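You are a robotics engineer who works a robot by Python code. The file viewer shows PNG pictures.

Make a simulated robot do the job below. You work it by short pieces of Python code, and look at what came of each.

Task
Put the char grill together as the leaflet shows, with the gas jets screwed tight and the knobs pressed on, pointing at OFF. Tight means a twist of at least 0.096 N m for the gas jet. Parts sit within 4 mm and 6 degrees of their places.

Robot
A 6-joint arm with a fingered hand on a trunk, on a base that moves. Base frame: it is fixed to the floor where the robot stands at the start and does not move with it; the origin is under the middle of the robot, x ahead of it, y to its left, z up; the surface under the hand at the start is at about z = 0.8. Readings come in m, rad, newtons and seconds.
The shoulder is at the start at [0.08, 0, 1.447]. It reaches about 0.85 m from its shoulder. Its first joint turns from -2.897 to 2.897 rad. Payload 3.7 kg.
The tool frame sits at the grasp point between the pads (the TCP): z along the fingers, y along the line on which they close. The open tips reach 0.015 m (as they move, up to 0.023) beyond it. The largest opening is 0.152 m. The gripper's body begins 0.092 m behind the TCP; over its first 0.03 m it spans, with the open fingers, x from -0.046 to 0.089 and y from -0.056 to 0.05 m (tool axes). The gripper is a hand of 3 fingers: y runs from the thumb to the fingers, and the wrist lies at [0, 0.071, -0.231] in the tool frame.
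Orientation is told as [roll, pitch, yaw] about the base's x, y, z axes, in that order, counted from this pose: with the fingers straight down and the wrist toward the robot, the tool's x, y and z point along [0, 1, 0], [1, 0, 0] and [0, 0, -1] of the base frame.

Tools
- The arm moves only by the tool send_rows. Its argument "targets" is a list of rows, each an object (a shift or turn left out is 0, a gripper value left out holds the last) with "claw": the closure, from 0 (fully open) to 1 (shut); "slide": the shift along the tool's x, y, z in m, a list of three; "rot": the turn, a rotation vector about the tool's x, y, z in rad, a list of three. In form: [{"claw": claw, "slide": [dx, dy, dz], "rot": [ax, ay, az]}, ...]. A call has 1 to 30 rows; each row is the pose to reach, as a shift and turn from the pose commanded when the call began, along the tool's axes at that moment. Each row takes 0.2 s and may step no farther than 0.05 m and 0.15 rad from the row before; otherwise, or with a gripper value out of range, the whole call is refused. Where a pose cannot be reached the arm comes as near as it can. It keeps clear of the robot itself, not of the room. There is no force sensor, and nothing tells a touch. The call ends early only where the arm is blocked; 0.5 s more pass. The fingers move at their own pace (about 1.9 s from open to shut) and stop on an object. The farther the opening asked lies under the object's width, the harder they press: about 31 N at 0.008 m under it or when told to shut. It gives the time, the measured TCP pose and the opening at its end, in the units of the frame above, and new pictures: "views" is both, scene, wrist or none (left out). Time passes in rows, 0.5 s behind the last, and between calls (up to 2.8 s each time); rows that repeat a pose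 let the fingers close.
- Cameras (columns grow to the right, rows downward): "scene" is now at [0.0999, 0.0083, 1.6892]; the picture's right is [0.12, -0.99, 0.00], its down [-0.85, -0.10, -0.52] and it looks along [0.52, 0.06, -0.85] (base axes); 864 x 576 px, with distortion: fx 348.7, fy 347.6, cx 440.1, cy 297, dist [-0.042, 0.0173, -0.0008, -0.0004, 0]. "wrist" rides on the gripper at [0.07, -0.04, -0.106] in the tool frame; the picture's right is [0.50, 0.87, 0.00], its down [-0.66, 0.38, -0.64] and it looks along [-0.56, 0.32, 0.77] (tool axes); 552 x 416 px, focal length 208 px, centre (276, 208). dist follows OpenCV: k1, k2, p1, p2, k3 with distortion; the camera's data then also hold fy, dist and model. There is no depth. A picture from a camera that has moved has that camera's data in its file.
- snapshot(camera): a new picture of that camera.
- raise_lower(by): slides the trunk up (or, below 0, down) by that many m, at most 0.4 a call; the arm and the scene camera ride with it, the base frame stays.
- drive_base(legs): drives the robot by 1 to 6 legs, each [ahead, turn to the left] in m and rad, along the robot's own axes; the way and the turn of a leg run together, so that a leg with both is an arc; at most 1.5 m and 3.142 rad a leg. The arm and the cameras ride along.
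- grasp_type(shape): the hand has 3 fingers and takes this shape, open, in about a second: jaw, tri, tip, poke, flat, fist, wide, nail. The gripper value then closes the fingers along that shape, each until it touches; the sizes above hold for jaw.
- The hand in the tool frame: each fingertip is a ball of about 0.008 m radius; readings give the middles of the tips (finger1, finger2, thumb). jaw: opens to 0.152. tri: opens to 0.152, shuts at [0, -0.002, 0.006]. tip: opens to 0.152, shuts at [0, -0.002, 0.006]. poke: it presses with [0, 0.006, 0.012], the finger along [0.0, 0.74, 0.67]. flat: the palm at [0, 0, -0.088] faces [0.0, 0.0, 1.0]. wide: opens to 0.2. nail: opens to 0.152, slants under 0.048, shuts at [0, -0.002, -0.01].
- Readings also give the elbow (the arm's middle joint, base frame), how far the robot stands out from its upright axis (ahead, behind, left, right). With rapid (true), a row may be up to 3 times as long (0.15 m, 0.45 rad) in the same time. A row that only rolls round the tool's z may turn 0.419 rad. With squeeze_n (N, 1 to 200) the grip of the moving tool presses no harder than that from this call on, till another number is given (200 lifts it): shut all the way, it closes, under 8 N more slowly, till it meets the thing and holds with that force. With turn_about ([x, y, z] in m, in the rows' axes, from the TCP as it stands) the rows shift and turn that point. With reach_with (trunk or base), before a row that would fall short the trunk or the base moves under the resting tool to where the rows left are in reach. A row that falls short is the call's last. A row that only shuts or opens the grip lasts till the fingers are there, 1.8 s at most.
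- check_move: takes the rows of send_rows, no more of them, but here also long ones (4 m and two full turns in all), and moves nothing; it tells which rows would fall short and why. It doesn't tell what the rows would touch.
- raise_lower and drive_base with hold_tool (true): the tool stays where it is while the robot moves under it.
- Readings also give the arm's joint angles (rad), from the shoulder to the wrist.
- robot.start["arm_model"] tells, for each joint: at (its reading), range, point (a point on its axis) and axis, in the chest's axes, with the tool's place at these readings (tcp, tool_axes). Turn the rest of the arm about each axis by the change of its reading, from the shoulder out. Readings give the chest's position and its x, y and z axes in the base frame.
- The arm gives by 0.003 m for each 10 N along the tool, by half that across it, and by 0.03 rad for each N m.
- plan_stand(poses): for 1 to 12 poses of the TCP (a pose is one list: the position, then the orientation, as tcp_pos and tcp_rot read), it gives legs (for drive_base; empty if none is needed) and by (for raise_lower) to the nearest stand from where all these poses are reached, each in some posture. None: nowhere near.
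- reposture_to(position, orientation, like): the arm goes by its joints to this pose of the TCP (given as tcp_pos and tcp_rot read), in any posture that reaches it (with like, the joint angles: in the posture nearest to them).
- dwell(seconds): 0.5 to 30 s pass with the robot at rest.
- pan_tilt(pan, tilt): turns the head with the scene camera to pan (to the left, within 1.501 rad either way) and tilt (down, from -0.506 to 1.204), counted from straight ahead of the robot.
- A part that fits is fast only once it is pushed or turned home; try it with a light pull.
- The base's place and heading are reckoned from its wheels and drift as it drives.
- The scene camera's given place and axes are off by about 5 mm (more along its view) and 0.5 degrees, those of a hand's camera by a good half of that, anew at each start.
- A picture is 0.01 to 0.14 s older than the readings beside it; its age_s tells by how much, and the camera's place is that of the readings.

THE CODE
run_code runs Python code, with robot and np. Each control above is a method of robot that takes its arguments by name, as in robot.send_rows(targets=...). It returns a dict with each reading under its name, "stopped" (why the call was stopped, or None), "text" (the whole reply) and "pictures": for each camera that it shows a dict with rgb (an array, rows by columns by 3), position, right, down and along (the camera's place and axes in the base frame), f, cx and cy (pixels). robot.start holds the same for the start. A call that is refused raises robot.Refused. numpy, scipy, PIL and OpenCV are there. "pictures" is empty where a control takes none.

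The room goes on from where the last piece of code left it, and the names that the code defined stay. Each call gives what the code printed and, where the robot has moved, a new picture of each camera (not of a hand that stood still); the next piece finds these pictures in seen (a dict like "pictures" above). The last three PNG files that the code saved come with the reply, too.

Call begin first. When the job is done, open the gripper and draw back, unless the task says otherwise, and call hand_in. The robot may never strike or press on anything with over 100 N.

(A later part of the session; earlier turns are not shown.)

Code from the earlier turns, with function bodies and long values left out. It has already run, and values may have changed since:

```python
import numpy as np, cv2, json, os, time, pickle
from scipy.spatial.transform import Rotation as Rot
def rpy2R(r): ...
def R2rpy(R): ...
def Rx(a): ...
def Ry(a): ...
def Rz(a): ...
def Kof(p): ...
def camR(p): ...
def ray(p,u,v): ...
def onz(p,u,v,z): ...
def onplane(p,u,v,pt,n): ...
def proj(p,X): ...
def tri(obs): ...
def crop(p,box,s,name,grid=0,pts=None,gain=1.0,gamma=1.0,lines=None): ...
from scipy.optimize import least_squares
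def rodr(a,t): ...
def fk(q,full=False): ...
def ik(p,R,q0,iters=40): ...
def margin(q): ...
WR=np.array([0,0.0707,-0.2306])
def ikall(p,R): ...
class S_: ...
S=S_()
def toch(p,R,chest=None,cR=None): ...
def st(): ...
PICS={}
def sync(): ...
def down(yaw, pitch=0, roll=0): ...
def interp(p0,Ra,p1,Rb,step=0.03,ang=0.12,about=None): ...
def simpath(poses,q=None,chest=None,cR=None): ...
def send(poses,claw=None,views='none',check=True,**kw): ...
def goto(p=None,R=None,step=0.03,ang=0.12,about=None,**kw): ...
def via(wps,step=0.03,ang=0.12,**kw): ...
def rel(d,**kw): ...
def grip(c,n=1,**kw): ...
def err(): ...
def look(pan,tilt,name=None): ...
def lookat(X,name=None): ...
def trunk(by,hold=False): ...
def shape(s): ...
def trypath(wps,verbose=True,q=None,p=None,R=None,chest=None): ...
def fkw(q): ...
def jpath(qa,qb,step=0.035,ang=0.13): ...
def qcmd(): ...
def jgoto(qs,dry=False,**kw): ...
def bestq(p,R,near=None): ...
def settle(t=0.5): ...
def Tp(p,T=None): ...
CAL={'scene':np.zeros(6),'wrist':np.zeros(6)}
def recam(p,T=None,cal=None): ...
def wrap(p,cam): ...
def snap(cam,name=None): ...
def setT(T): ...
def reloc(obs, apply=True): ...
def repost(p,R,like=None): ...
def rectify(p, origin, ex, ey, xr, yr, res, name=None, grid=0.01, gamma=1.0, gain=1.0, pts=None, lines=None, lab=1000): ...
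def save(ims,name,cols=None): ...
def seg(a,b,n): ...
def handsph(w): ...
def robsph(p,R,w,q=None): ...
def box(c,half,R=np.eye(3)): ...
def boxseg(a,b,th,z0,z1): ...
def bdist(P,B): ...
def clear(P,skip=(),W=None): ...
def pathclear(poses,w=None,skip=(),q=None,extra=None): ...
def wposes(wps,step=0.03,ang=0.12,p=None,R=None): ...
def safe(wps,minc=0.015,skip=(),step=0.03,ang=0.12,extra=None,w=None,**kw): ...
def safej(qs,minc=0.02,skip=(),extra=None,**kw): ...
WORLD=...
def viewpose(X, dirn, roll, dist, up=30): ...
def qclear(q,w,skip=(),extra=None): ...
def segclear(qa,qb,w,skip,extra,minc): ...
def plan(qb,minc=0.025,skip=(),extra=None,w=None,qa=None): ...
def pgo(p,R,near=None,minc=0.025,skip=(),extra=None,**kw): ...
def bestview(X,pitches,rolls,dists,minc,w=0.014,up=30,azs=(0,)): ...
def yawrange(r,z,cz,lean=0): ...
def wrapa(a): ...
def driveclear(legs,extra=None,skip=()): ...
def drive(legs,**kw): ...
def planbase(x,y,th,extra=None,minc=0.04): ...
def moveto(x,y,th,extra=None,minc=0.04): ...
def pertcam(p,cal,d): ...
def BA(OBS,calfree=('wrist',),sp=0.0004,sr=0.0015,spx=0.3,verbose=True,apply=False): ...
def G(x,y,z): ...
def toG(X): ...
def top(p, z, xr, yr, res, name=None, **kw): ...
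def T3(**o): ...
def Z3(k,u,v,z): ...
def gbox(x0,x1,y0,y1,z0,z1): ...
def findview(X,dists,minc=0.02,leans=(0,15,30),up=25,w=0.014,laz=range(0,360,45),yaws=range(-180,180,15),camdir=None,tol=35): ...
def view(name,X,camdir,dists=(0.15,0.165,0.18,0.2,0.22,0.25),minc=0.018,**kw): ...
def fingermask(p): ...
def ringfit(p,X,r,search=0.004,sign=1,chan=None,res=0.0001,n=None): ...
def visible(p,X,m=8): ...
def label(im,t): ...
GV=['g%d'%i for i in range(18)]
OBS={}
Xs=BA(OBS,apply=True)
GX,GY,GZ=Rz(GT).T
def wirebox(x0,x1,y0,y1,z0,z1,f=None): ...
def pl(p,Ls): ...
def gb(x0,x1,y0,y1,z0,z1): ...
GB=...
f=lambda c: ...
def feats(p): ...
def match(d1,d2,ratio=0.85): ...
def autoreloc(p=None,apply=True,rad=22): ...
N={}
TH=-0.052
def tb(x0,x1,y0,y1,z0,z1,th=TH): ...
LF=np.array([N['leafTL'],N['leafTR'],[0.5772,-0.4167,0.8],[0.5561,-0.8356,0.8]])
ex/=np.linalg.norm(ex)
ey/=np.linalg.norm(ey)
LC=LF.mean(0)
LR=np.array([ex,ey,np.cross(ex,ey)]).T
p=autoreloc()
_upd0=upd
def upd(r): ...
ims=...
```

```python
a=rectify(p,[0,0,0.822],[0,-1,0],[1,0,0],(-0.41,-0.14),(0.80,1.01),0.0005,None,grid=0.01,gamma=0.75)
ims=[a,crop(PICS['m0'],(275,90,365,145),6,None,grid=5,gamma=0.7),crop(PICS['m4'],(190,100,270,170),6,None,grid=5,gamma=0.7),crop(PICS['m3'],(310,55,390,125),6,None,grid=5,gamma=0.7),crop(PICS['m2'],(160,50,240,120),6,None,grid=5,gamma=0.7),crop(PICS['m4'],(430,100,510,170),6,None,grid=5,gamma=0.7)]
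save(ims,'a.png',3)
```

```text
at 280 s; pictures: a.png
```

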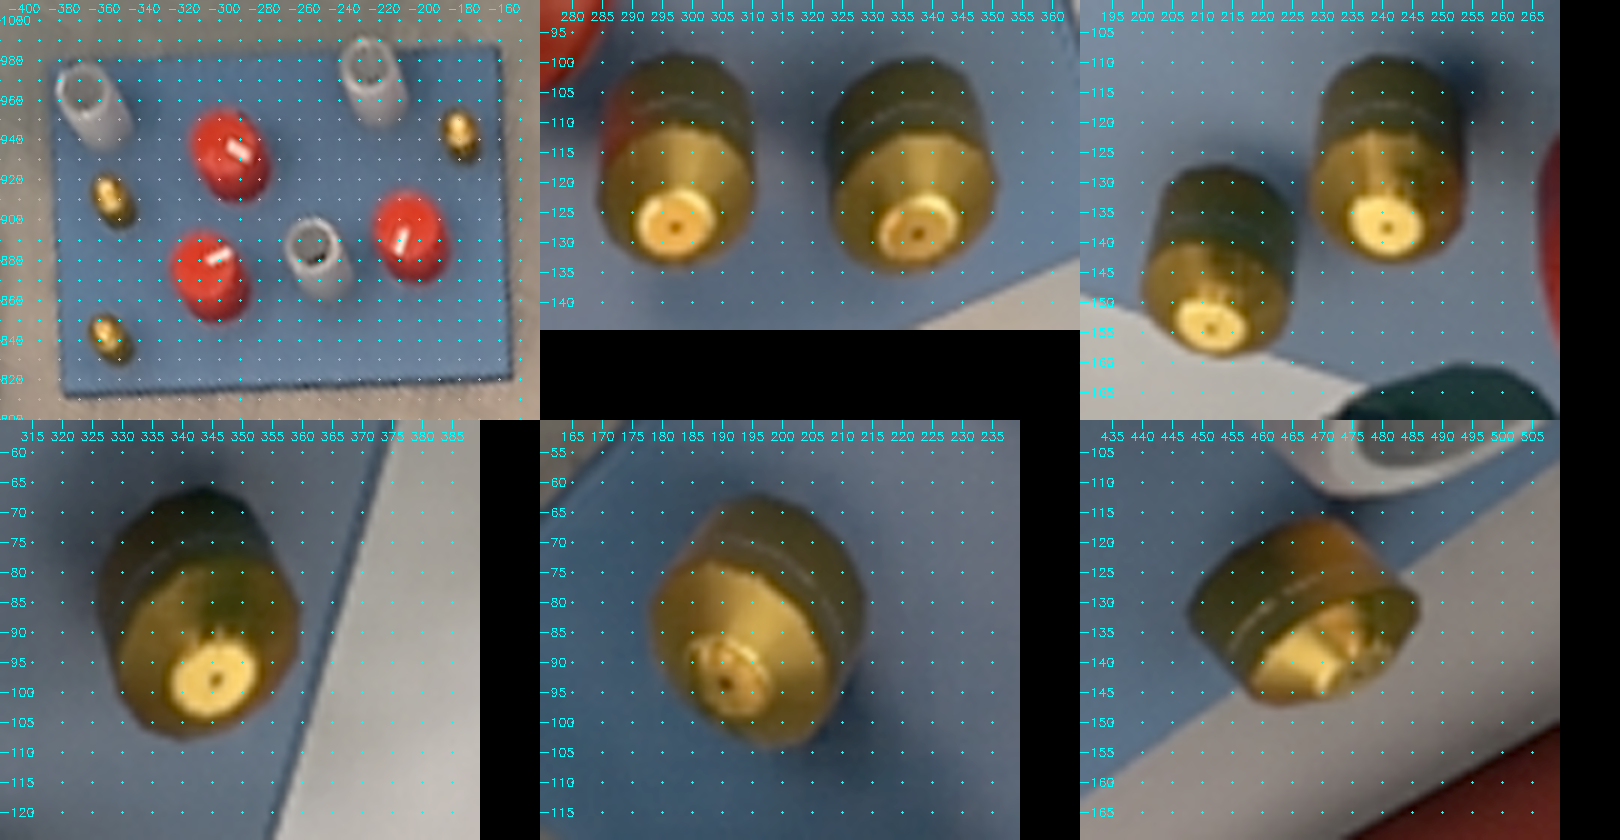

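```python
def TW(**o):
    X,r=tri([(PICS[k],*uv) for k,uv in o.items()]); print(np.round(X*1000,1),np.round(np.abs(r).max(),1)); return X
J1=TW(m0=(337.5,128.5),m4=(211.4,154.4)); J2=TW(m0=(297.1,127.4),m4=(241,127.6)); J3=TW(m3=(345.5,97.9),m2=(190.5,93.4))
def cyl(c,r,z0,z1,n=24):
    a=np.linspace(0,2*np.pi,n+1); return [np.c_[c[0]+r*np.cos(a),c[1]+r*np.sin(a),np.full(n+1,z)] for z in (z0,z1)]
def side(p,c,zr,hw,res,**kw):
    d=np.array(c)-p['position']; e=np.array([d[1],-d[0],0]); e/=np.linalg.norm(e)
    return rectify(p,[c[0],c[1],0],e,[0,0,1],(-hw,hw),zr,res,**kw)
print('mat',TW(m0=(374,127.5),m4=(173,142)),TW(m2=(136,93),m4=(552,74)))
ims=[]
for k,J in (('m0',J1),('m4',J1),('m3',J3),('m2',J3),('m4',J3)):
    u,v=proj(PICS[k],J-[0,0,0.008])[0]
    ims.append(crop(PICS[k],(u-28,v-28,u+28,v+28),8,None,gamma=0.6,lines=[proj(PICS[k],L) for L in cyl(J,0.009,0.804,J[2]-0.006)]))
# knobs and shutters
def toptri(c,r,views,sign=1,chan=None,search=0.008):
    for it in range(2):
        obs=[(PICS[k],*proj(PICS[k],ringfit(PICS[k],np.array(c),r,search=search,sign=sign,chan=chan,res=0.0002)[0])[0]) for k in views]
        c,res=tri(obs); search=0.003
    print(np.round(c*1000,1),np.abs(res).max()); return c
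S2=toptri([0.875,0.255,0.83],0.0128,['m1','m2']); S3=toptri([0.965,0.222,0.83],0.0128,['m3','m4']); S1=toptri([0.955,0.362,0.83],0.0128,['m1','m3'])
save(ims,'a.png',3)
```

```text
[840.8 356.7 828.5] 0.7
[866.8 345.3 822.6] 1.0
[943.1 180.9 829.6] 0.4
[818.9 385.1 805.1] 0.2
[995.1 165.  805.4] 0.4
mat [0.8189 0.3851 0.8051] [0.9951 0.165  0.8054]
[879.  252.2 834.8] 1.09
[966.3 223.8 835.2] 0.08
[955.7 360.9 838.4] 0.38
at 280 s; pictures: a.png
```

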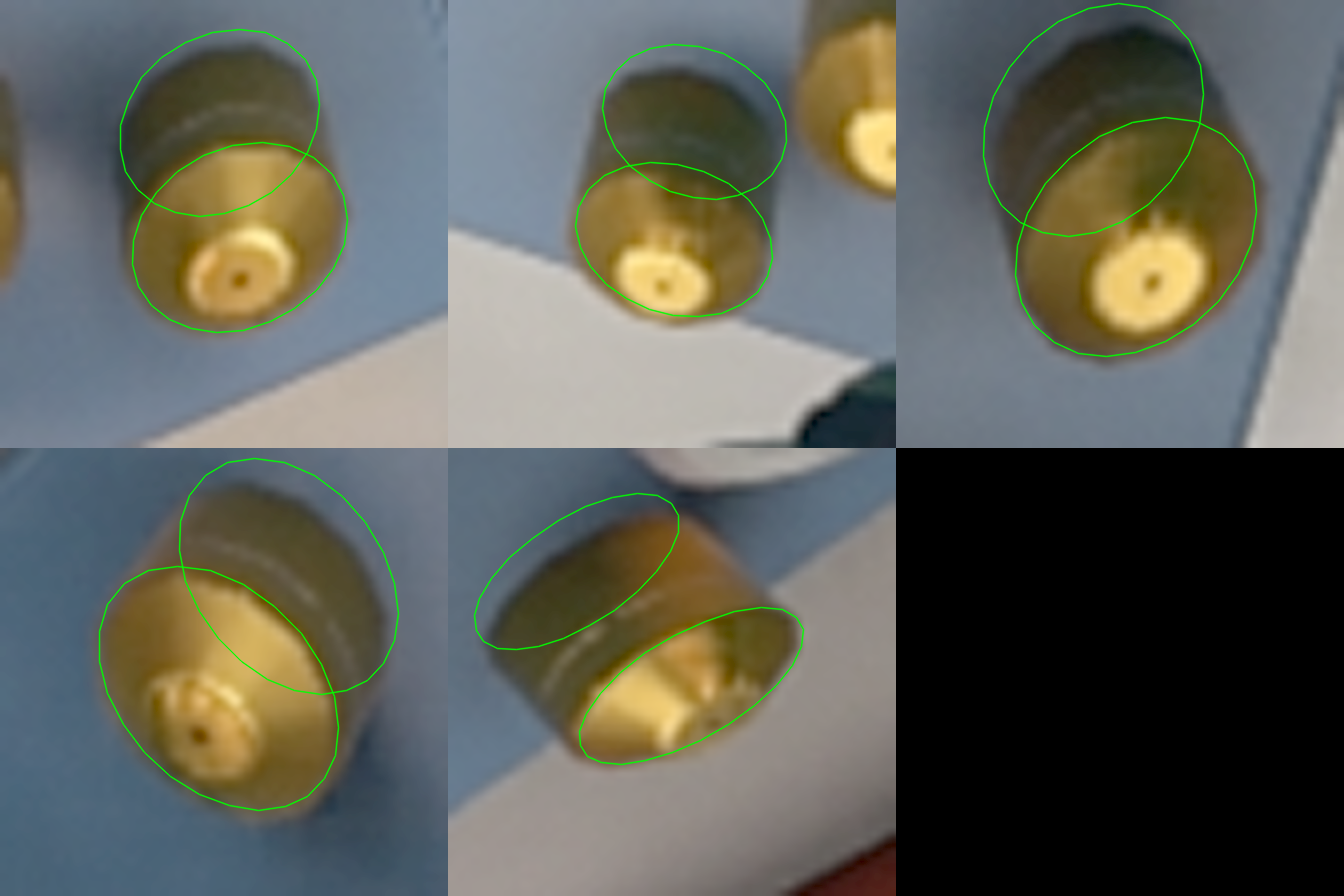

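```python
print('m0',onz(PICS['m0'],297.1,127.4,0.829),'m4',onz(PICS['m4'],241,127.6,0.829))
print('J1 m0',onz(PICS['m0'],337.5,128.5,0.829),'m4',onz(PICS['m4'],211.4,154.4,0.829))
settle(5); w=snap('wrist','m5')
ims=[crop(w,(190,100,270,170),6,None,grid=5,gamma=0.7),crop(PICS['m3'],(115,150,195,220),6,None,grid=5,gamma=0.7,pts=proj(PICS['m3'],[J1,onz(PICS['m4'],241,127.6,0.829)])),crop(PICS['m1'],(260,120,340,190),6,None,grid=5,gamma=0.7)]
save(ims,'a.png',3)
```

```text
m0 [0.8644 0.3422 0.829 ] m4 [0.8714 0.3462 0.829 ]
J1 m0 [0.8411 0.3559 0.829 ] m4 [0.8408 0.3571 0.829 ]
at 285 s; pictures: scene, wrist, a.png
```

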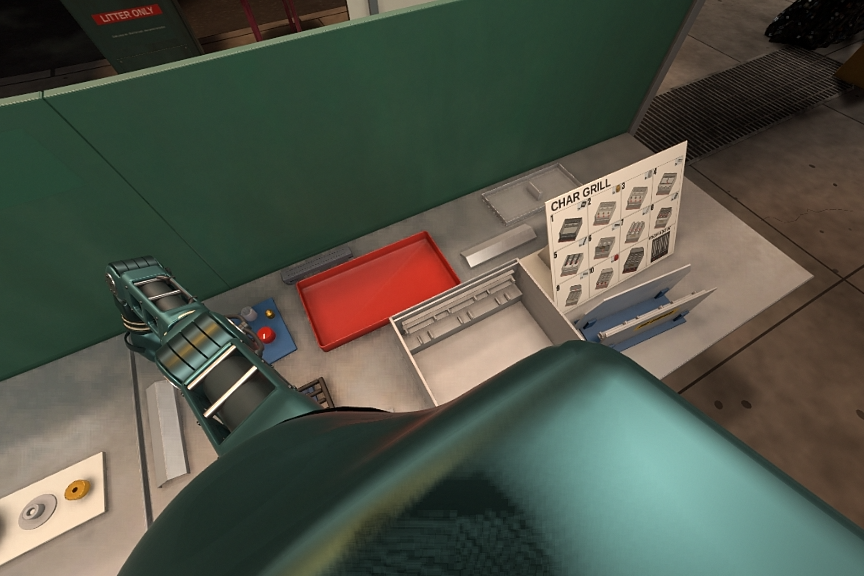

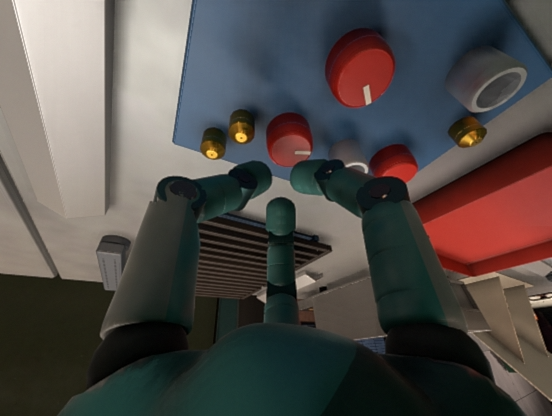

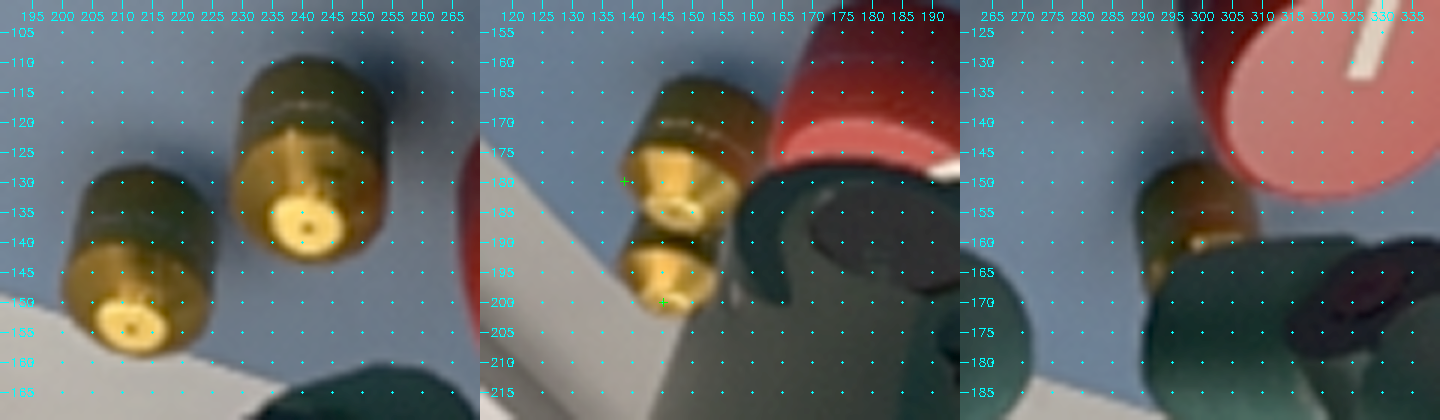

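```python
J2=TW(m0=(297.1,127.4),m4=(241,137.6))
w0=snap('wrist')
def flow(a,b,X,h=14):
    u,v=np.round(proj(a,X)[0]).astype(int); ga=cv2.cvtColor(a['rgb'],cv2.COLOR_RGB2GRAY); gb_=cv2.cvtColor(b['rgb'],cv2.COLOR_RGB2GRAY)
    p0=np.array([[[u,v]]],np.float32); p1,_,_=cv2.calcOpticalFlowPyrLK(ga,gb_,p0,None,winSize=(2*h+1,2*h+1),maxLevel=2); return (p1-p0)[0,0]+proj(a,X)[0]
p0=S.pc.copy(); m0_=S.p.copy(); rows=[]
for d in [(1,0,0),(2,0,0),(3,0,0),(2,0,0),(1,0,0),(0,0,0),(0,1,0),(0,2,0),(0,3,0),(0,2,0),(0,1,0),(0,0,0),(0,0,1),(0,0,2),(0,0,1),(0,0,0)]:
    goto(p0+np.array(d)/1000); e1=(S.p-p0)*1000; settle(1.0); w=snap('wrist')
    uv=flow(w0,w,J2); vis=(J2-onz(w0,*uv,J2[2]-(S.pc[2]-p0[2])))*1000
    print(d,'meas',np.round(e1,1),np.round((S.p-p0)*1000,1),'rot',np.round(err()[1],2),'visual',np.round(vis[:2],2))
```

```text
[864.3 342.8 828.6] 0.6
(1, 0, 0) meas [ 2.4 -1.4 -0.1] [ 2.1 -1.7 -0.6] rot [ 0.01 -0.24 -0.09] visual [ 1.47 -0.37]
(2, 0, 0) meas [ 1.7 -0.7  0. ] [ 2.  -0.6  0.2] rot [ 0.01 -0.24 -0.09] visual [ 2.43 -0.79]
(3, 0, 0) meas [ 3.8 -0.3  1.2] [ 3.5 -0.6  0.8] rot [ 0.01 -0.24 -0.09] visual [ 3.12 -0.66]
(2, 0, 0) meas [1.8 0.4 1.1] [2.3 0.5 1.5] rot [ 0.   -0.13 -0.11] visual [ 2.42 -0.11]
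(1, 0, 0) meas [ 1.4 -0.5  1.2] [ 1.6 -0.4  1.2] rot [ 0.01 -0.24 -0.09] visual [ 0.66 -1.14]
(0, 0, 0) meas [ 0.1 -1.9 -0.8] [ 0.1 -1.9 -0.4] rot [ 0.01 -0.24 -0.09] visual [-0.62 -1.34]
(0, 1, 0) meas [1.3 0.4 0.5] [1.6 0.2 0.5] rot [ 0.01 -0.24 -0.09] visual [-0.06  0.14]
(0, 2, 0) meas [0.9 1.4 0.2] [0.9 1.4 0.2] rot [ 0.01 -0.24 -0.09] visual [-0.31  1.5 ]
(0, 3, 0) meas [-0.2  3.   0.8] [-0.3  3.   0.7] rot [ 0.01 -0.24 -0.09] visual [-0.41  2.88]
(0, 2, 0) meas [-1.8  2.5  0.7] [-1.5  2.5  1. ] rot [ 0.01 -0.24 -0.09] visual [-1.5   1.92]
(0, 1, 0) meas [ 1.2  0.4 -0.5] [ 1.3  0.5 -0.4] rot [ 0.01 -0.24 -0.09] visual [-1.19  0.62]
(0, 0, 0) meas [-0.4 -0.8  1.4] [-1.4  0.4  1. ] rot [ 0.01 -0.24 -0.09] visual [-0.93  0.19]
(0, 0, 1) meas [ 0.9 -0.8  3.1] [ 0.8 -0.9  3. ] rot [ 0.   -0.13 -0.11] visual [-0.82  0.25]
(0, 0, 2) meas [0.9 0.1 4.6] [0.6 0.  4.2] rot [ 0.   -0.13 -0.11] visual [-1.35  0.13]
(0, 0, 1) meas [-0.1  0.4  2. ] [-0.4  0.3  1.7] rot [ 0.   -0.13 -0.11] visual [-1.24  0.14]
(0, 0, 0) meas [-1.3 -0.3  1.2] [-1.4 -0.4  1.1] rot [ 0.01 -0.24 -0.09] visual [-1.65 -0.59]
at 309 s; pictures: scene, wrist
```

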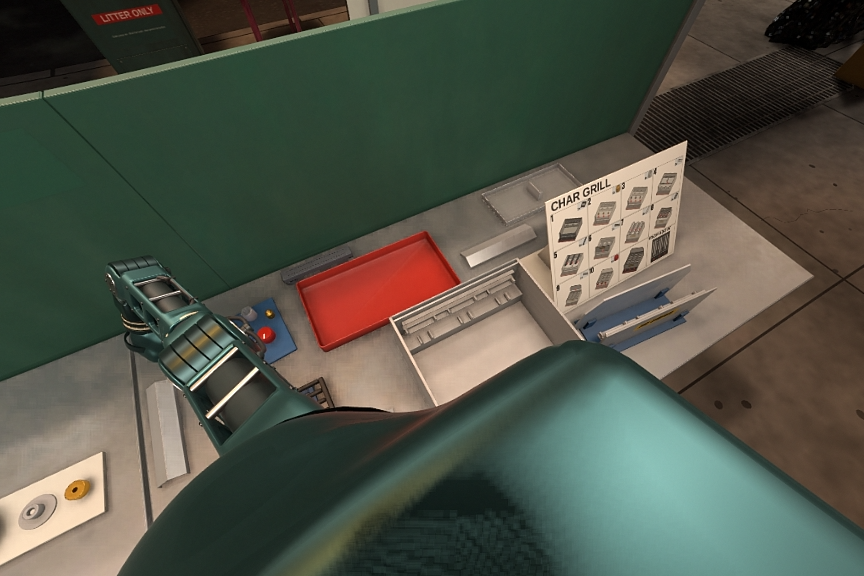

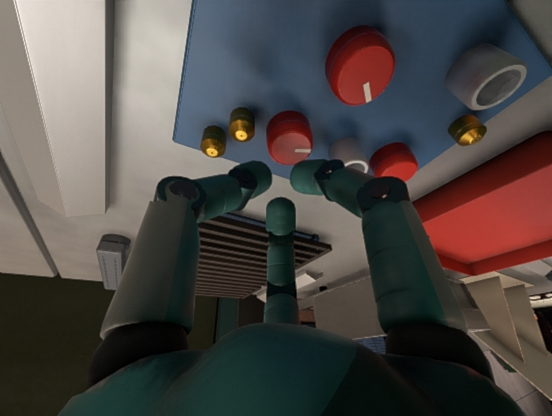

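```python
lib13=r'''
def bdist(P,B):
    if isinstance(B[0],str):
        _,c,r,z0,z1=B; d=np.c_[np.hypot(P[:,0]-c[0],P[:,1]-c[1])-r,np.abs(P[:,2]-(z0+z1)/2)-(z1-z0)/2]
    else:
        c,h,R=B; d=np.abs((P[:,:3]-c)@R)-h
    return np.linalg.norm(np.maximum(d,0),axis=1)+np.minimum(d.max(1),0)-P[:,3]
def cylo(c,r,z0,z1): return ('cyl',np.array(c[:2]),r,z0,z1)
def claw(w): return float(np.clip(1-w/0.152,0,1))
def circ(t):
    A=2*(t[1:,:2]-t[0,:2]); b=(t[1:,:2]**2).sum(1)-(t[0,:2]**2).sum(); c=np.linalg.solve(A,b); return c,np.linalg.norm(t[0,:2]-c)
def ikq(p,R):
    pc,Rc=toch(p,R); wv=pc+Rc@WR; az0=np.arctan2(wv[1],wv[0]-0.08); y=Rc[:,1]; ry=wrapa(np.arctan2(y[1],y[0])-az0)
    q,e=ik(pc,Rc,[-az0,0.3,0,1.5,-0.5*np.sin(ry),-1.5,-ry])
    return q,(margin(q) if e<1e-3 else -1)
def scanyaw(X,w,skip,lift=0.08,yaws=range(-180,180,10),f=down):
    for y in yaws:
        R=f(y); q,m=ikq(np.array(X),R); q2,m2=ikq(np.array(X)+[0,0,lift],R)
        if min(m,m2)>0.05:
            c=clear(robsph(np.array(X),R,w,q),skip); print(y,'margin %.2f %.2f clear %.4f %s'%(m,m2,*c))
def intool(p,X): return p['R'].T@(np.array(X)-p['tcp'])
def darkspot(p,X,rs=0.002):
    # the jet's orifice: ring fit of the bright top, then the dark dot in it
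    Y,sc,im=ringfit(p,np.array(X),0.0042,search=0.006,res=0.00015)
    Y2,sc2,im2=ringfit(p,Y,0.0008,search=rs,sign=-1)
    return Y2,sc2,np.hstack([cv2.resize(im,(240,240)),cv2.resize(im2,(240,240))])
'''
open('lib13.py','w').write(lib13); exec(lib13)
WORLD.pop('matparts')
K1=np.array([0.872,0.302,0.83]);K2=np.array([0.932,0.296,0.83]);K3=np.array([0.89,0.205,0.83])
for n,c in dict(J1=J1,J2=J2,J3=J3).items(): WORLD[n]=cylo(c,0.0095,0.8,0.829)
for n,c in dict(S1=S1,S2=S2,S3=S3).items(): WORLD[n]=cylo(c,0.0135,0.8,0.837)
for n,c in dict(K1=K1,K2=K2,K3=K3).items(): WORLD[n]=cylo(c,0.019,0.8,0.833)
shape_needed=True
scanyaw([J3[0],J3[1],0.823],0.032,('J3','mat','table'))
```

```text
-180 margin 0.11 0.07 clear 0.0089 K3
-160 margin 0.10 0.05 clear 0.0000 K3
-150 margin 0.33 0.25 clear -0.0019 K3
-140 margin 0.56 0.44 clear -0.0021 S3
-130 margin 0.78 0.62 clear -0.0056 S3
-120 margin 0.70 0.59 clear -0.0066 S3
-110 margin 0.55 0.53 clear -0.0057 S3
130 margin 0.53 0.52 clear -0.0057 S3
140 margin 0.69 0.59 clear -0.0037 S3
150 margin 0.79 0.63 clear 0.0018 S3
160 margin 0.58 0.45 clear 0.0081 S3
170 margin 0.35 0.26 clear 0.0145 S3
at 309 s; pictures: none, as the robot has not moved
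```

```python
safe([(S.pc+[0,0,0.04],None)])
shape('tri'); grip(claw(0.033)); print(S.w,S.tips,circ(S.tips))
pgo([J3[0],J3[1],0.875],down(170),minc=0.02); settle(); st(); print(err())
w=snap('wrist'); Y,sc,im=darkspot(w,J3); print(Y,sc,intool(w,Y))
safe([([J3[0],J3[1],0.848],None)],minc=0.003,step=0.015); settle(); print(err())
w=snap('wrist'); Y,sc,im2=darkspot(w,J3); print(Y,sc,intool(w,Y))
save([im,im2],'a.png',1)
```

```text
0.0318 [[ 0.0209  0.0117  0.0057]
 [-0.0211  0.0121  0.0063]
 [ 0.0009 -0.0245  0.0061]] (array([-0.0002, -0.0003]), np.float64(0.024266990020583166))
t 322.8 p [0.9446 0.1816 0.8774] rpy [-0.002  -0.003   2.9672] w 0.0317 q [ 0.014  0.672  0.     1.145 -0.278 -1.173 -2.712] chest [0.3087 0.0599 1.3235] base [0.3087 0.0599 0.2443]
(array([1.5031, 0.7801, 2.4   ]), array([0.1427, 0.1494, 0.0092]))
[0.9435 0.1797 0.8296] 6.8543243 [0.0022 0.0006 0.0478]
(array([0.3015, 0.1834, 1.3   ]), array([0.1427, 0.1494, 0.0092]))
[0.9441 0.1801 0.8296] 7.7825475 [ 0.0009 -0.0009  0.0196]
at 324 s; pictures: scene, wrist, a.png
```

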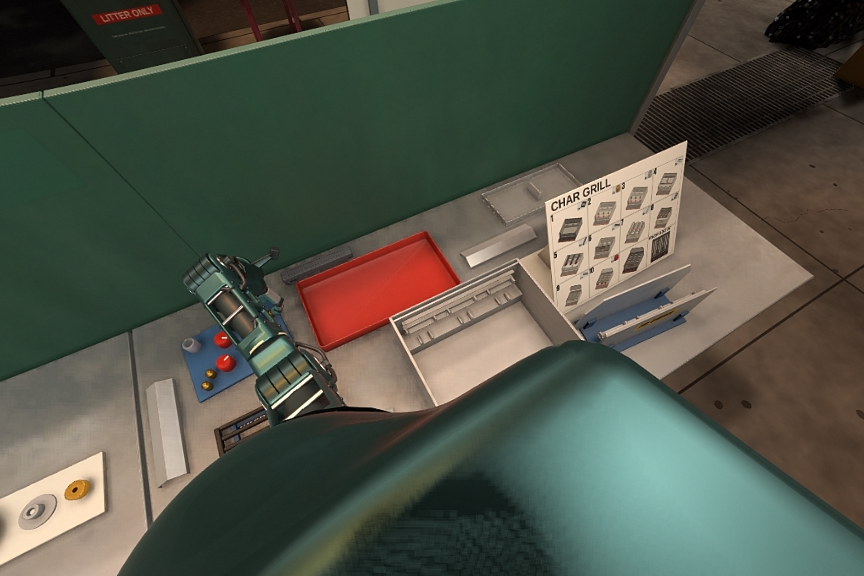

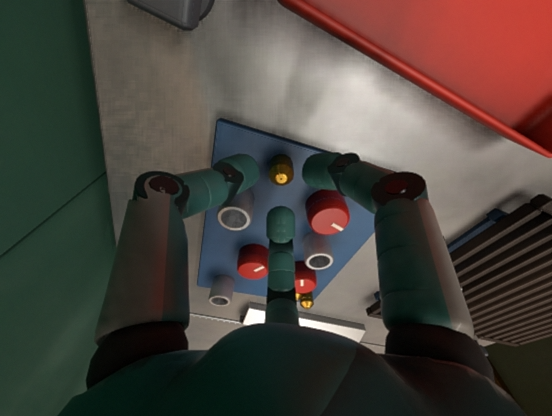

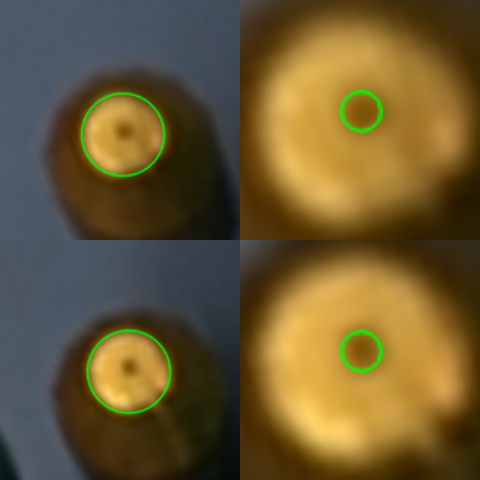

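```python
safe([([0.9438,0.180,0.822],None)],minc=-0.001,skip=('J3',),step=0.01); settle(); print(S.p,err())
w=snap('wrist'); Y,sc,im=darkspot(w,J3); print(Y,sc,intool(w,Y))
grip(1.0,squeeze_n=12); grip(1.0,n=3); print(S.w,S.tips,circ(S.tips))
w1=snap('wrist'); Y,sc,im2=darkspot(w1,J3); print(Y,sc,intool(w1,Y))
rel([0,0,0.05],step=0.01); settle()
w2=snap('wrist'); Y,sc,im3=darkspot(w2,w2['tcp']+w2['R']@intool(w1,Y)); print(Y,sc,intool(w2,Y)); print(S.w,S.tips)
save([crop(x,(220,130,340,250),4,None,gamma=0.7) for x in (w,w1,w2)],'a.png')
WORLD.pop('J3')
```

```text
[0.9444 0.1794 0.8239] (array([ 0.5982, -0.5645,  1.9   ]), array([0.1427, 0.1494, 0.0092]))
[0.9435 0.18   0.8296] 7.622145 [-0.0004  0.001  -0.0057]
0.0153 [[ 0.0124  0.0072  0.0058]
 [-0.0122  0.0075  0.0053]
 [ 0.0008 -0.0138  0.0054]] (array([0.    , 0.0003]), np.float64(0.014159518914539659))
[0.945  0.1787 0.8296] 6.8447356 [ 0.0022 -0.0007 -0.0062]
[0.9425 0.1808 0.8801] 6.9053955 [-0.0002  0.0008 -0.0061]
0.0153 [[ 0.0124  0.0072  0.0058]
 [-0.0122  0.0075  0.0053]
 [ 0.0008 -0.0138  0.0054]]
at 329 s; pictures: scene, wrist, a.png
```

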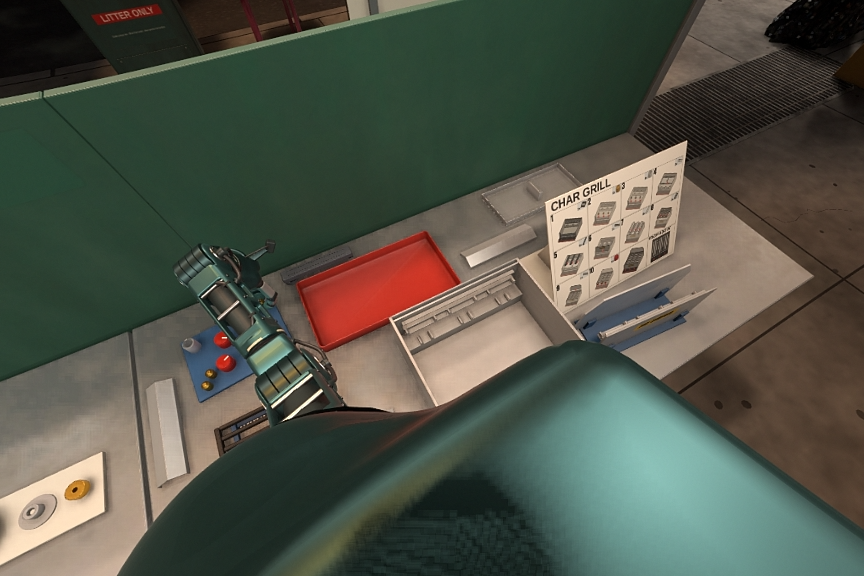

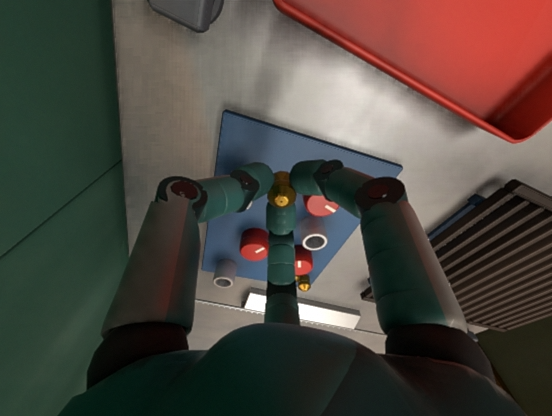

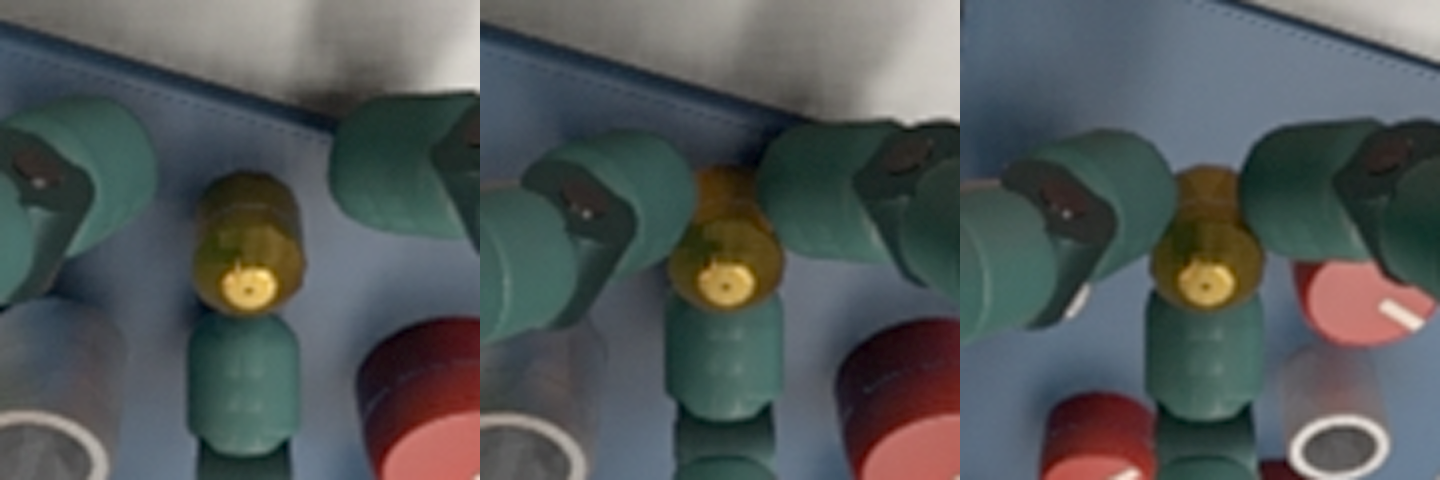

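```python
lib14=r'''
def snap(cam,name=None):
    r=robot.snapshot(camera=cam); p=wrap(r['pictures'][cam],cam)
    if 'tcp_pos' in r: upd(r)
    p['tcp']=S.p.copy(); p['R']=S.R.copy(); p['base']=S.base.copy(); p['chest']=S.chest.copy(); p['tips']=S.tips.copy(); p['pc']=S.pc.copy(); p['Rc']=S.Rc.copy(); p['q']=S.q.copy()
    if name: PICS[name]=p
    return p
def tp(p):
    o=dict(p); o['position']=CT.copy(); o['right'],o['down'],o['along']=CR.T; return o
def posed(p,tcp,R):
    o=dict(p); o['position']=tcp+R@CT; o['right'],o['down'],o['along']=(R@CR).T; o['tcp']=np.array(tcp); o['R']=R; return o
'''
open('lib14.py','w').write(lib14); exec(lib14)
r=robot.snapshot(camera='wrist'); print(r.keys())
cs=[];rs=[]
for k,p in PICS.items():
    if p['cam']=='wrist' and k[0] in 'gm':
        cs.append(p['R'].T@(p['position']-p['tcp'])); rs.append(p['R'].T@camR(p))
print(np.median(cs,0),np.std(cs,0)); CT=np.median(cs,0); CR=Rot.from_matrix(np.array(rs)).mean().as_matrix(); print(CR,np.std(rs,0).max())
for r_ in (0.31,0.33,0.35,0.37,0.39): print(r_,yawrange(r_,0.858,1.478),yawrange(r_,0.90,1.478))
```

```text
dict_keys(['stopped', 'text', 'taken', 'pictures'])
[ 0.0676 -0.0414 -0.1066] [0.0009 0.0008 0.0009]
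[[ 0.4923 -0.665  -0.5616]
 [ 0.8704  0.3792  0.3139]
 [ 0.0042 -0.6434  0.7655]] 0.001570014031236109
0.31 3457630....0367543 245640......046542
0.33 3568731....1378653 256841......148652
0.35 36897410..01479863 267951......159762
0.37 389985210012589983 278952......259872
0.39 299996433334699993 2999620....0269992
at 329 s; pictures: none, as the robot has not moved
```

```python
QCAR=np.array([-0.9,0.3,0,2.45,0,-1.5,-2.2])
safe([(S.pc+[-0.03,0,0.08],None)])
trunk(1.478-S.chest[2]); settle(); sync()
safej(plan(QCAR))
moveto(0.075,-0.18,-0.05); p=autoreloc(); st()
```

```text
[[-0.08, 0.0], [0.0, 0.715], [-0.27, 0.0], [0.0, -1.009]] (np.float64(0.07340092273812741), 'legL')
reloc: 1323 of 1470, median 0.29 px, base shift [ 5.5 -2.7] turn -0.0113
t 347.8 p [0.4093 0.2151 1.265 ] rpy [-0.904   0.226  -2.9961] w 0.0151 q [-0.916  0.297  0.     2.438 -0.021 -1.485 -2.192] chest [ 0.079  -0.1786  1.4766] base [ 0.079  -0.1786 -0.0583]
at 348 s; pictures: scene, wrist
```

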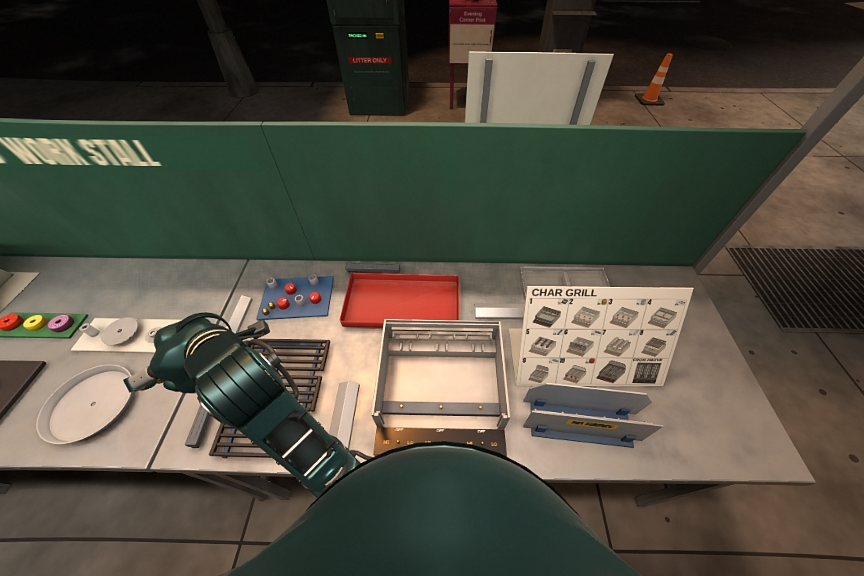

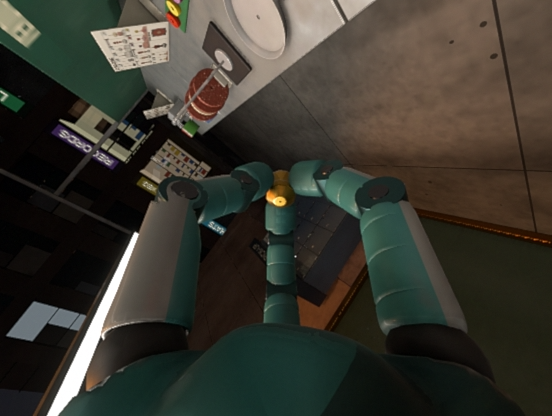

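```python
a=robot.snapshot(camera='wrist')['pictures']['wrist']['position']; b=robot.snapshot(camera='wrist')['pictures']['wrist']['position']; print(a,b)
for k in ('g12','g13','g16','g2'): pass
save([top(PICS[k],0.8475,(-0.125,-0.045),(-0.165,0.165),0.00025,grid=0.01) for k in ('g12','g13','g16','g2')],'a.png',1)
```

```text
[0.4673 0.1016 1.2847] [0.4673 0.1016 1.2847]
at 348 s; pictures: a.png
```

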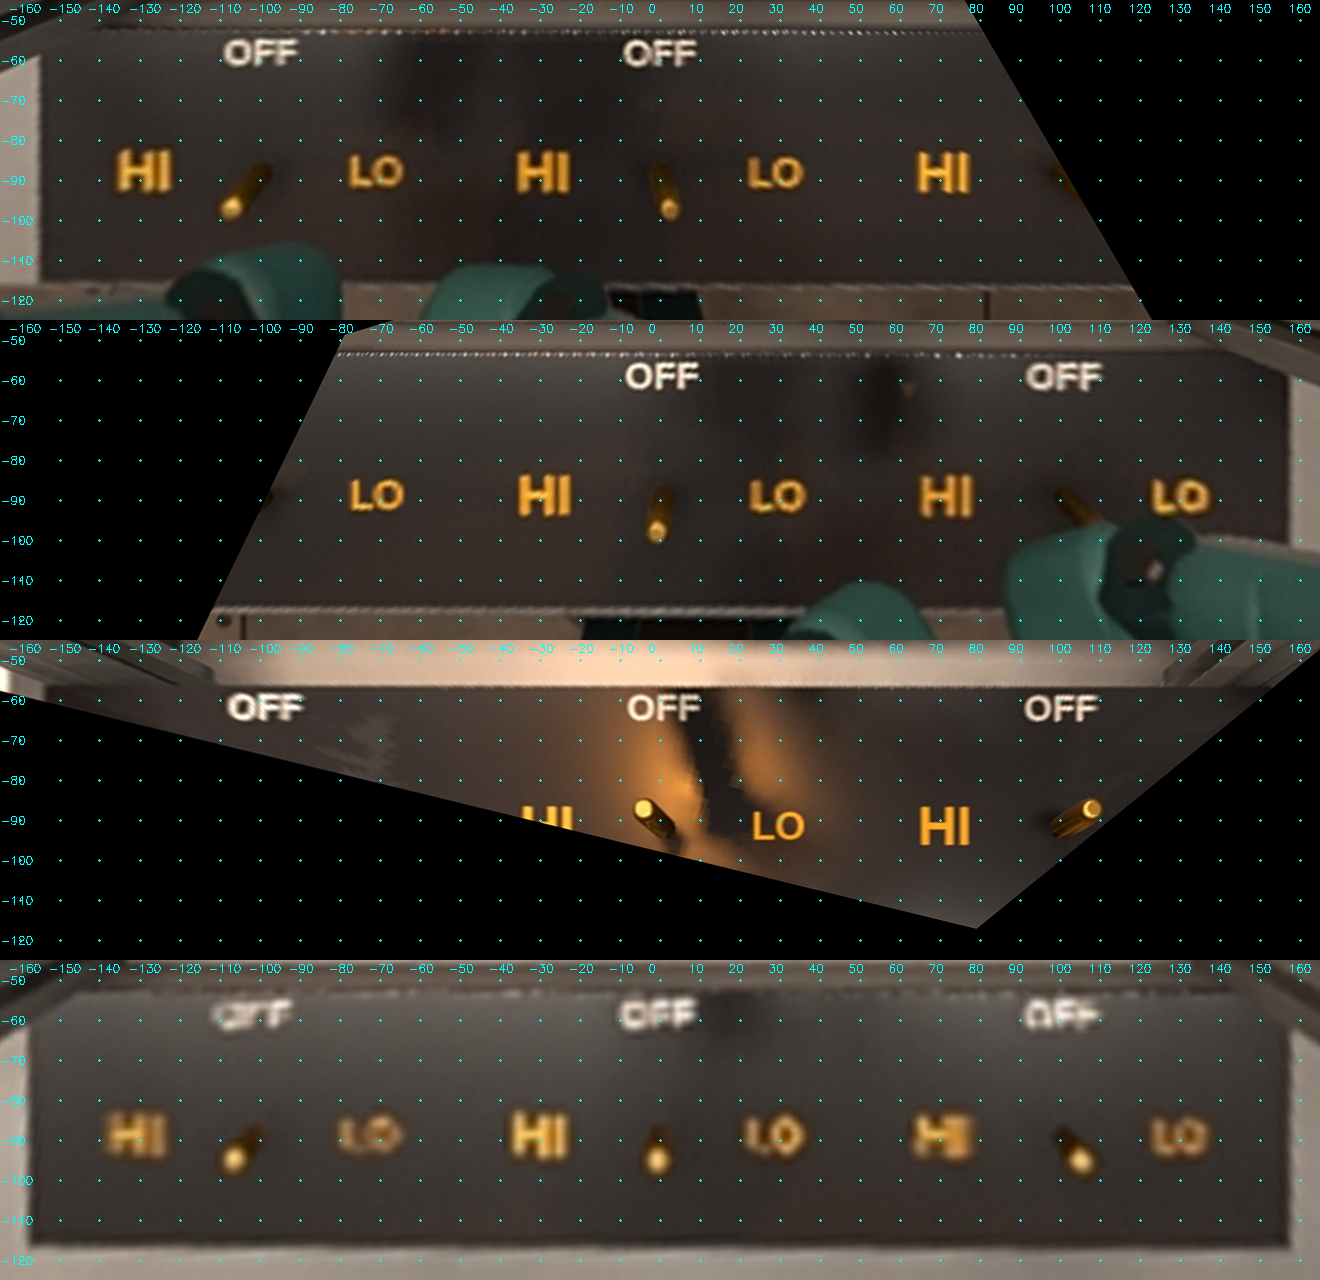

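```python
lib15=r'''
TRES=0.0002
def hp(im):
    g=im[...,0].astype(np.float32)*0.6+im[...,1]*0.4
    return cv2.GaussianBlur(g,(0,0),1.5)-cv2.GaussianBlur(g,(0,0),14)
def patch(p,X,hx,hy): return rectify(p,X,-GY,GX,(-hy,hy),(-hx,hx),TRES,grid=0)
def lettermatch(p,kind,X,search=0.004):
    T=TPL[kind]; hx,hy=T.shape[0]*TRES/2,T.shape[1]*TRES/2
    im=patch(p,X,hx+search-1e-7,hy+search-1e-7); m=cv2.matchTemplate(hp(im),T,cv2.TM_CCOEFF_NORMED)
    i,j=np.unravel_index(m.argmax(),m.shape); c=(np.array(m.shape)-1)/2
    return X-GX*(i-c[0])*TRES-GY*(j-c[1])*TRES,m.max()
def handmask(p,grow=0.002,extra=None):
    w=2*(np.hypot(*p['tips'][:,:2].T).mean()-0.0085); H=handsph(w); H=H[H[:,2]>-0.095]
    if extra is not None: H=np.r_[H,extra]
    q=tp(p); m=np.zeros(p['rgb'].shape[:2],np.uint8); d=(H[:,:3]-CT)@CR[:,2]
    for (u,v),dd,r in zip(proj(q,H[:,:3]),d,H[:,3]):
        if dd>0.01: cv2.circle(m,(int(u),int(v)),int((r+grow)*208/dd*1.05),1,-1)
    m[322:]=1; return m>0
def occluded(p,X,boxes):
    t=np.linspace(0.03,1,60)[:,None]; P=np.c_[X+(p['position']-X)*t,np.zeros(60)]
    return any(bdist(P,WORLD[k]).min()<-0.0005 for k in boxes if k in WORLD)
OCC=['gL','gR','gB','gpL','gpR','gqL','gqR','gfront']
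def gfeat(p,search=0.004,skip=(),extra=None):
    m=handmask(p,extra=extra); out={}
    for n,X in FEAT.items():
        if n in skip or not visible(p,X,6): continue
        k=n[:-1]; ext=0.004 if k in('st','k') else 0.008
        C=[X+ext*d for d in (GX,-GX,GY,-GY,0*GX)]
        if not all(visible(p,c,1) for c in C): continue
        uv=np.round(proj(p,C)).astype(int)
        if m[uv[:,1],uv[:,0]].any() or occluded(p,X,OCC): continue
        if k in TPL:
            Y,sc=lettermatch(p,k,X,search); ok=sc>0.7
        else:
            Y,sc,_=ringfit(p,X,0.0032 if k=='st' else 0.0022,search=search); ok=sc>(5 if k=='st' else 6.5)
        if ok: out[n]=proj(p,Y)[0]
    return out
def gloc(p,search=0.004,skip=(),extra=None,sp=0.002,verbose=True):
    # the hand's pose against the grill, from one wrist picture
    p=posed(p,(p['tcp']+p['position']-p['R']@CT)/2,p['R'])
    F=gfeat(p,search,skip,extra); ns=list(F)
    if not ns: raise RuntimeError('no features')
    X=np.array([FEAT[n] for n in ns]); U=np.array([F[n] for n in ns])
    mk=lambda x:posed(p,p['tcp']+x[:3],Rot.from_rotvec(x[3:]).as_matrix()@p['R'])
    f=lambda x:np.r_[(proj(mk(x),X)-U).ravel()/0.3,x/np.array([sp,sp,0.0006,0.002,0.002,0.002+sp])]
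    s=least_squares(f,np.zeros(6),x_scale=0.001,loss='soft_l1',f_scale=1.5); o=mk(s.x)
    o['sd']=np.sqrt(np.diag(np.linalg.inv(s.jac.T@s.jac)))[:3]; o['dx']=s.x; o['F']=F
    if verbose: print('gloc',ns,'rms %.2f'%(np.sqrt(np.mean(s.fun[:-6]**2))*0.3),'shift',np.round(s.x*1000,1),'sd',np.round(o['sd']*1000,2))
    return o
def fixT(o,p):
    # move the map correction so that the readings agree with the located pose o
    a=(p['tcp']+p['position']-p['R']@CT)/2; d=o['dx'][5]; t=Rz(d)@(np.r_[S.T[:2],0]-a)+a+np.r_[o['dx'][:2],0]
    setT([t[0],t[1],S.T[2]+d])
'''
open('lib15.py','w').write(lib15); exec(lib15)
g=PICS['g16']; ZP=0.8457
def lp(x,y): return onz(g,*proj(g,G(x,y,0.8475))[0],ZP)
TPL={}
for k,(x,y,hx,hy) in dict(OFF=(-0.062,-0.001,0.005,0.011),HI=(-0.0915,-0.071,0.007,0.009),LO=(-0.0915,-0.0293,0.006,0.009)).items():
    src=PICS['g13'] if k=='OFF' else g
    X=onz(src,*proj(src,G(-0.059,-0.0003,0.8475))[0],ZP) if k=='OFF' else lp(x,y)
    TPL[k]=hp(patch(src,X,hx+0.004-1e-7,hy+0.004-1e-7))[20:-20,20:-20].copy(); print(k,toG(X))
FEAT={}
for s_,y in zip('LMR',(0.1017,0,-0.1017)):
    FEAT['st'+s_]=G(0,y,0.849); FEAT['k'+s_]=G(-0.0906,y,0.8576); FEAT['OFF'+s_]=G(-0.0605,y,ZP); FEAT['HI'+s_]=G(-0.0905,y+0.03,ZP); FEAT['LO'+s_]=G(-0.0905,y-0.03,ZP)
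for v in GV:
    for n,uv in gfeat(PICS[v]).items():
        if n[:-1] in TPL: OBS.setdefault(n,{})[v]=uv
OBS={n:o for n,o in OBS.items() if len(o)>=2}
print({n:len(o) for n,o in OBS.items()})
Xs=BA(OBS,apply=False)
for n in Xs: print(n,np.round(toG(Xs[n])*1000,1))
```

```text
OFF [-0.0598 -0.0001  0.8457]
HI [-0.0909 -0.0715  0.8457]
LO [-0.0909 -0.0291  0.8457]
Traceback (most recent call last):
  File "code59", line 68, in <module>
    for n,uv in gfeat(PICS[v]).items():
                ~~~~~^^^^^^^^^
cv2.error: OpenCV(4.12.0) /io/opencv/modules/imgproc/src/templmatch.cpp:1168: error: (-215:Assertion failed) (depth == CV_8U || depth == CV_32F) && type == _templ.type() && _img.dims() <= 2 in function 'matchTemplate'
at 348 s; pictures: none, as the robot has not moved
```

```python
lib15=lib15.replace("im[...,1]*0.4","im[...,1].astype(np.float32)*0.4"); open('lib15.py','w').write(lib15); exec(lib15)
TPL={k:v.astype(np.float32) for k,v in TPL.items()}
for v in GV:
    for n,uv in gfeat(PICS[v]).items():
        if n[:-1] in TPL: OBS.setdefault(n,{})[v]=uv
OBS={n:o for n,o in OBS.items() if len(o)>=2}
print({n:len(o) for n,o in OBS.items()})
Xs=BA(OBS,apply=False,sp=0.0006)
for n in Xs: print(n,np.round(toG(Xs[n])*1000,1))
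```

```text
{'stL': 10, 'stM': 12, 'stR': 12, 'kL': 7, 'kM': 8, 'kR': 5, 'HIL': 7, 'OFFM': 10, 'HIM': 5, 'LOM': 6, 'OFFR': 4, 'LOR': 2, 'OFFL': 5, 'HIR': 6, 'LOL': 5}
rms px 0.09838778196767699 max 0.343097677539987 pose rms [0.0005 0.0005 0.0004 0.0007 0.0006 0.0005]
wrist [-2.1177  1.177   1.277   0.136  -8.6393  3.0988] sd [0.293  0.5131 0.3705 1.0656 1.3638 1.241 ]
HIL [ 0.4189 -0.0605  0.8445] [0.43 0.55 0.89]
HIM [ 0.4141 -0.1624  0.8449] [0.34 0.33 0.83]
HIR [ 0.409  -0.2642  0.8451] [0.3  0.29 0.78]
LOL [ 0.416  -0.1196  0.8447] [0.39 0.39 0.87]
LOM [ 0.4111 -0.2215  0.8451] [0.28 0.26 0.79]
LOR [ 0.4055 -0.3236  0.8446] [1.09 1.2  1.87]
OFFL [ 0.448 -0.092  0.845] [0.32 0.42 0.81]
OFFM [ 0.4428 -0.1937  0.8449] [0.24 0.24 0.79]
OFFR [ 0.4376 -0.2954  0.8449] [0.3  0.32 0.81]
kL [ 0.4174 -0.0908  0.8578] [0.42 0.47 0.86]
kM [ 0.4122 -0.1925  0.8577] [0.28 0.27 0.76]
kR [ 0.4071 -0.2943  0.8579] [0.32 0.34 0.78]
stL [ 0.5079 -0.0955  0.849 ] [0.31 0.39 0.81]
stM [ 0.5026 -0.1972  0.8488] [0.23 0.22 0.79]
stR [ 0.4977 -0.2989  0.8493] [0.25 0.29 0.8 ]
HIL [-90.6 132.1 844.5]
HIM [-90.3  30.1 844.9]
HIR [-90.2 -71.8 845.1]
LOL [-90.5  73.  844.7]
LOM [-90.3 -29.  845.1]
LOR [ -90.6 -131.3  844.6]
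OFFL [-60.  102.2 845. ]
OFFM [-60.    0.4 844.9]
OFFR [ -60.  -101.5  844.9]
kL [-90.6 101.8 857.8]
kM [-90.6  -0.  857.7]
kR [ -90.5 -101.9  857.9]
stL [  0.  101.8 849. ]
stM [ -0.1  -0.1 848.8]
stR [   0.2 -101.9  849.3]
at 348 s; pictures: none, as the robot has not moved
```

```python
Xs=BA(OBS,apply=True,sp=0.0006,verbose=False)
for s_,y in zip('LMR',(0.10185,0,-0.10185)):
    FEAT['st'+s_]=G(0,y,0.849); FEAT['k'+s_]=G(-0.0906,y,0.8578); FEAT['OFF'+s_]=G(-0.060,y+0.0004,0.845); FEAT['HI'+s_]=G(-0.0903,y+0.0301,0.845); FEAT['LO'+s_]=G(-0.0904,y-0.029,0.845)
GB['gpanel']=(-120,-55,-158.5,158.5,800,845); WORLD['gpanel']=gb(*GB['gpanel'])
cs=[];rs=[]
for k,p in PICS.items():
    if p['cam']=='wrist' and k[0] in 'gm':
        cs.append(p['R'].T@(p['position']-p['tcp'])); rs.append(p['R'].T@camR(p))
print(np.mean(cs,0),np.array([0.07,-0.04,-0.106])+CR@CAL['wrist'][:3]); CT=np.mean(cs,0); CR=Rot.from_matrix(np.array(rs)).mean().as_matrix()
drive([[-0.04,0]]); p=autoreloc(); st()
JX=np.array([[0,0,0.006,0.0095]])
pgo(G(0,0,0.91),down(150),minc=0.02); settle()
w=snap('wrist'); o=gloc(w,search=0.006,extra=JX); fixT(o,w)
w=snap('wrist'); o=gloc(w,extra=JX)
Y,sc,im=darkspot(tp(w),[0,0,-0.006]) if False else (None,None,None)
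crop(w,(0,0,552,330),2.5,'a.png',pts=proj(o,list(FEAT.values())),gamma=0.8)
```

```text
[ 0.0675 -0.0413 -0.1066] [ 0.0675 -0.041  -0.1058]
reloc: 1385 of 1546, median 0.28 px, base shift [ 0.  -0.1] turn -0.0003
t 351.3 p [0.3683 0.2187 1.2647] rpy [-0.906   0.228  -2.9944] w 0.0153 q [-0.916  0.297  0.     2.438 -0.021 -1.485 -2.192] chest [ 0.04   -0.1769  1.4765] base [ 0.04   -0.1769 -0.0581]
gloc ['OFFL', 'stM', 'kM', 'OFFM', 'LOM', 'HIR'] rms 0.06 shift [0.3 0.1 0.6 0.1 0.2 0.7] sd [0.21 0.23 0.31]
gloc ['OFFL', 'stM', 'kM', 'OFFM', 'LOM', 'HIR'] rms 0.06 shift [ 0.  -0.   0.6  0.1  0.3 -0.3] sd [0.21 0.23 0.31]
at 356 s; pictures: scene, wrist, a.png
```

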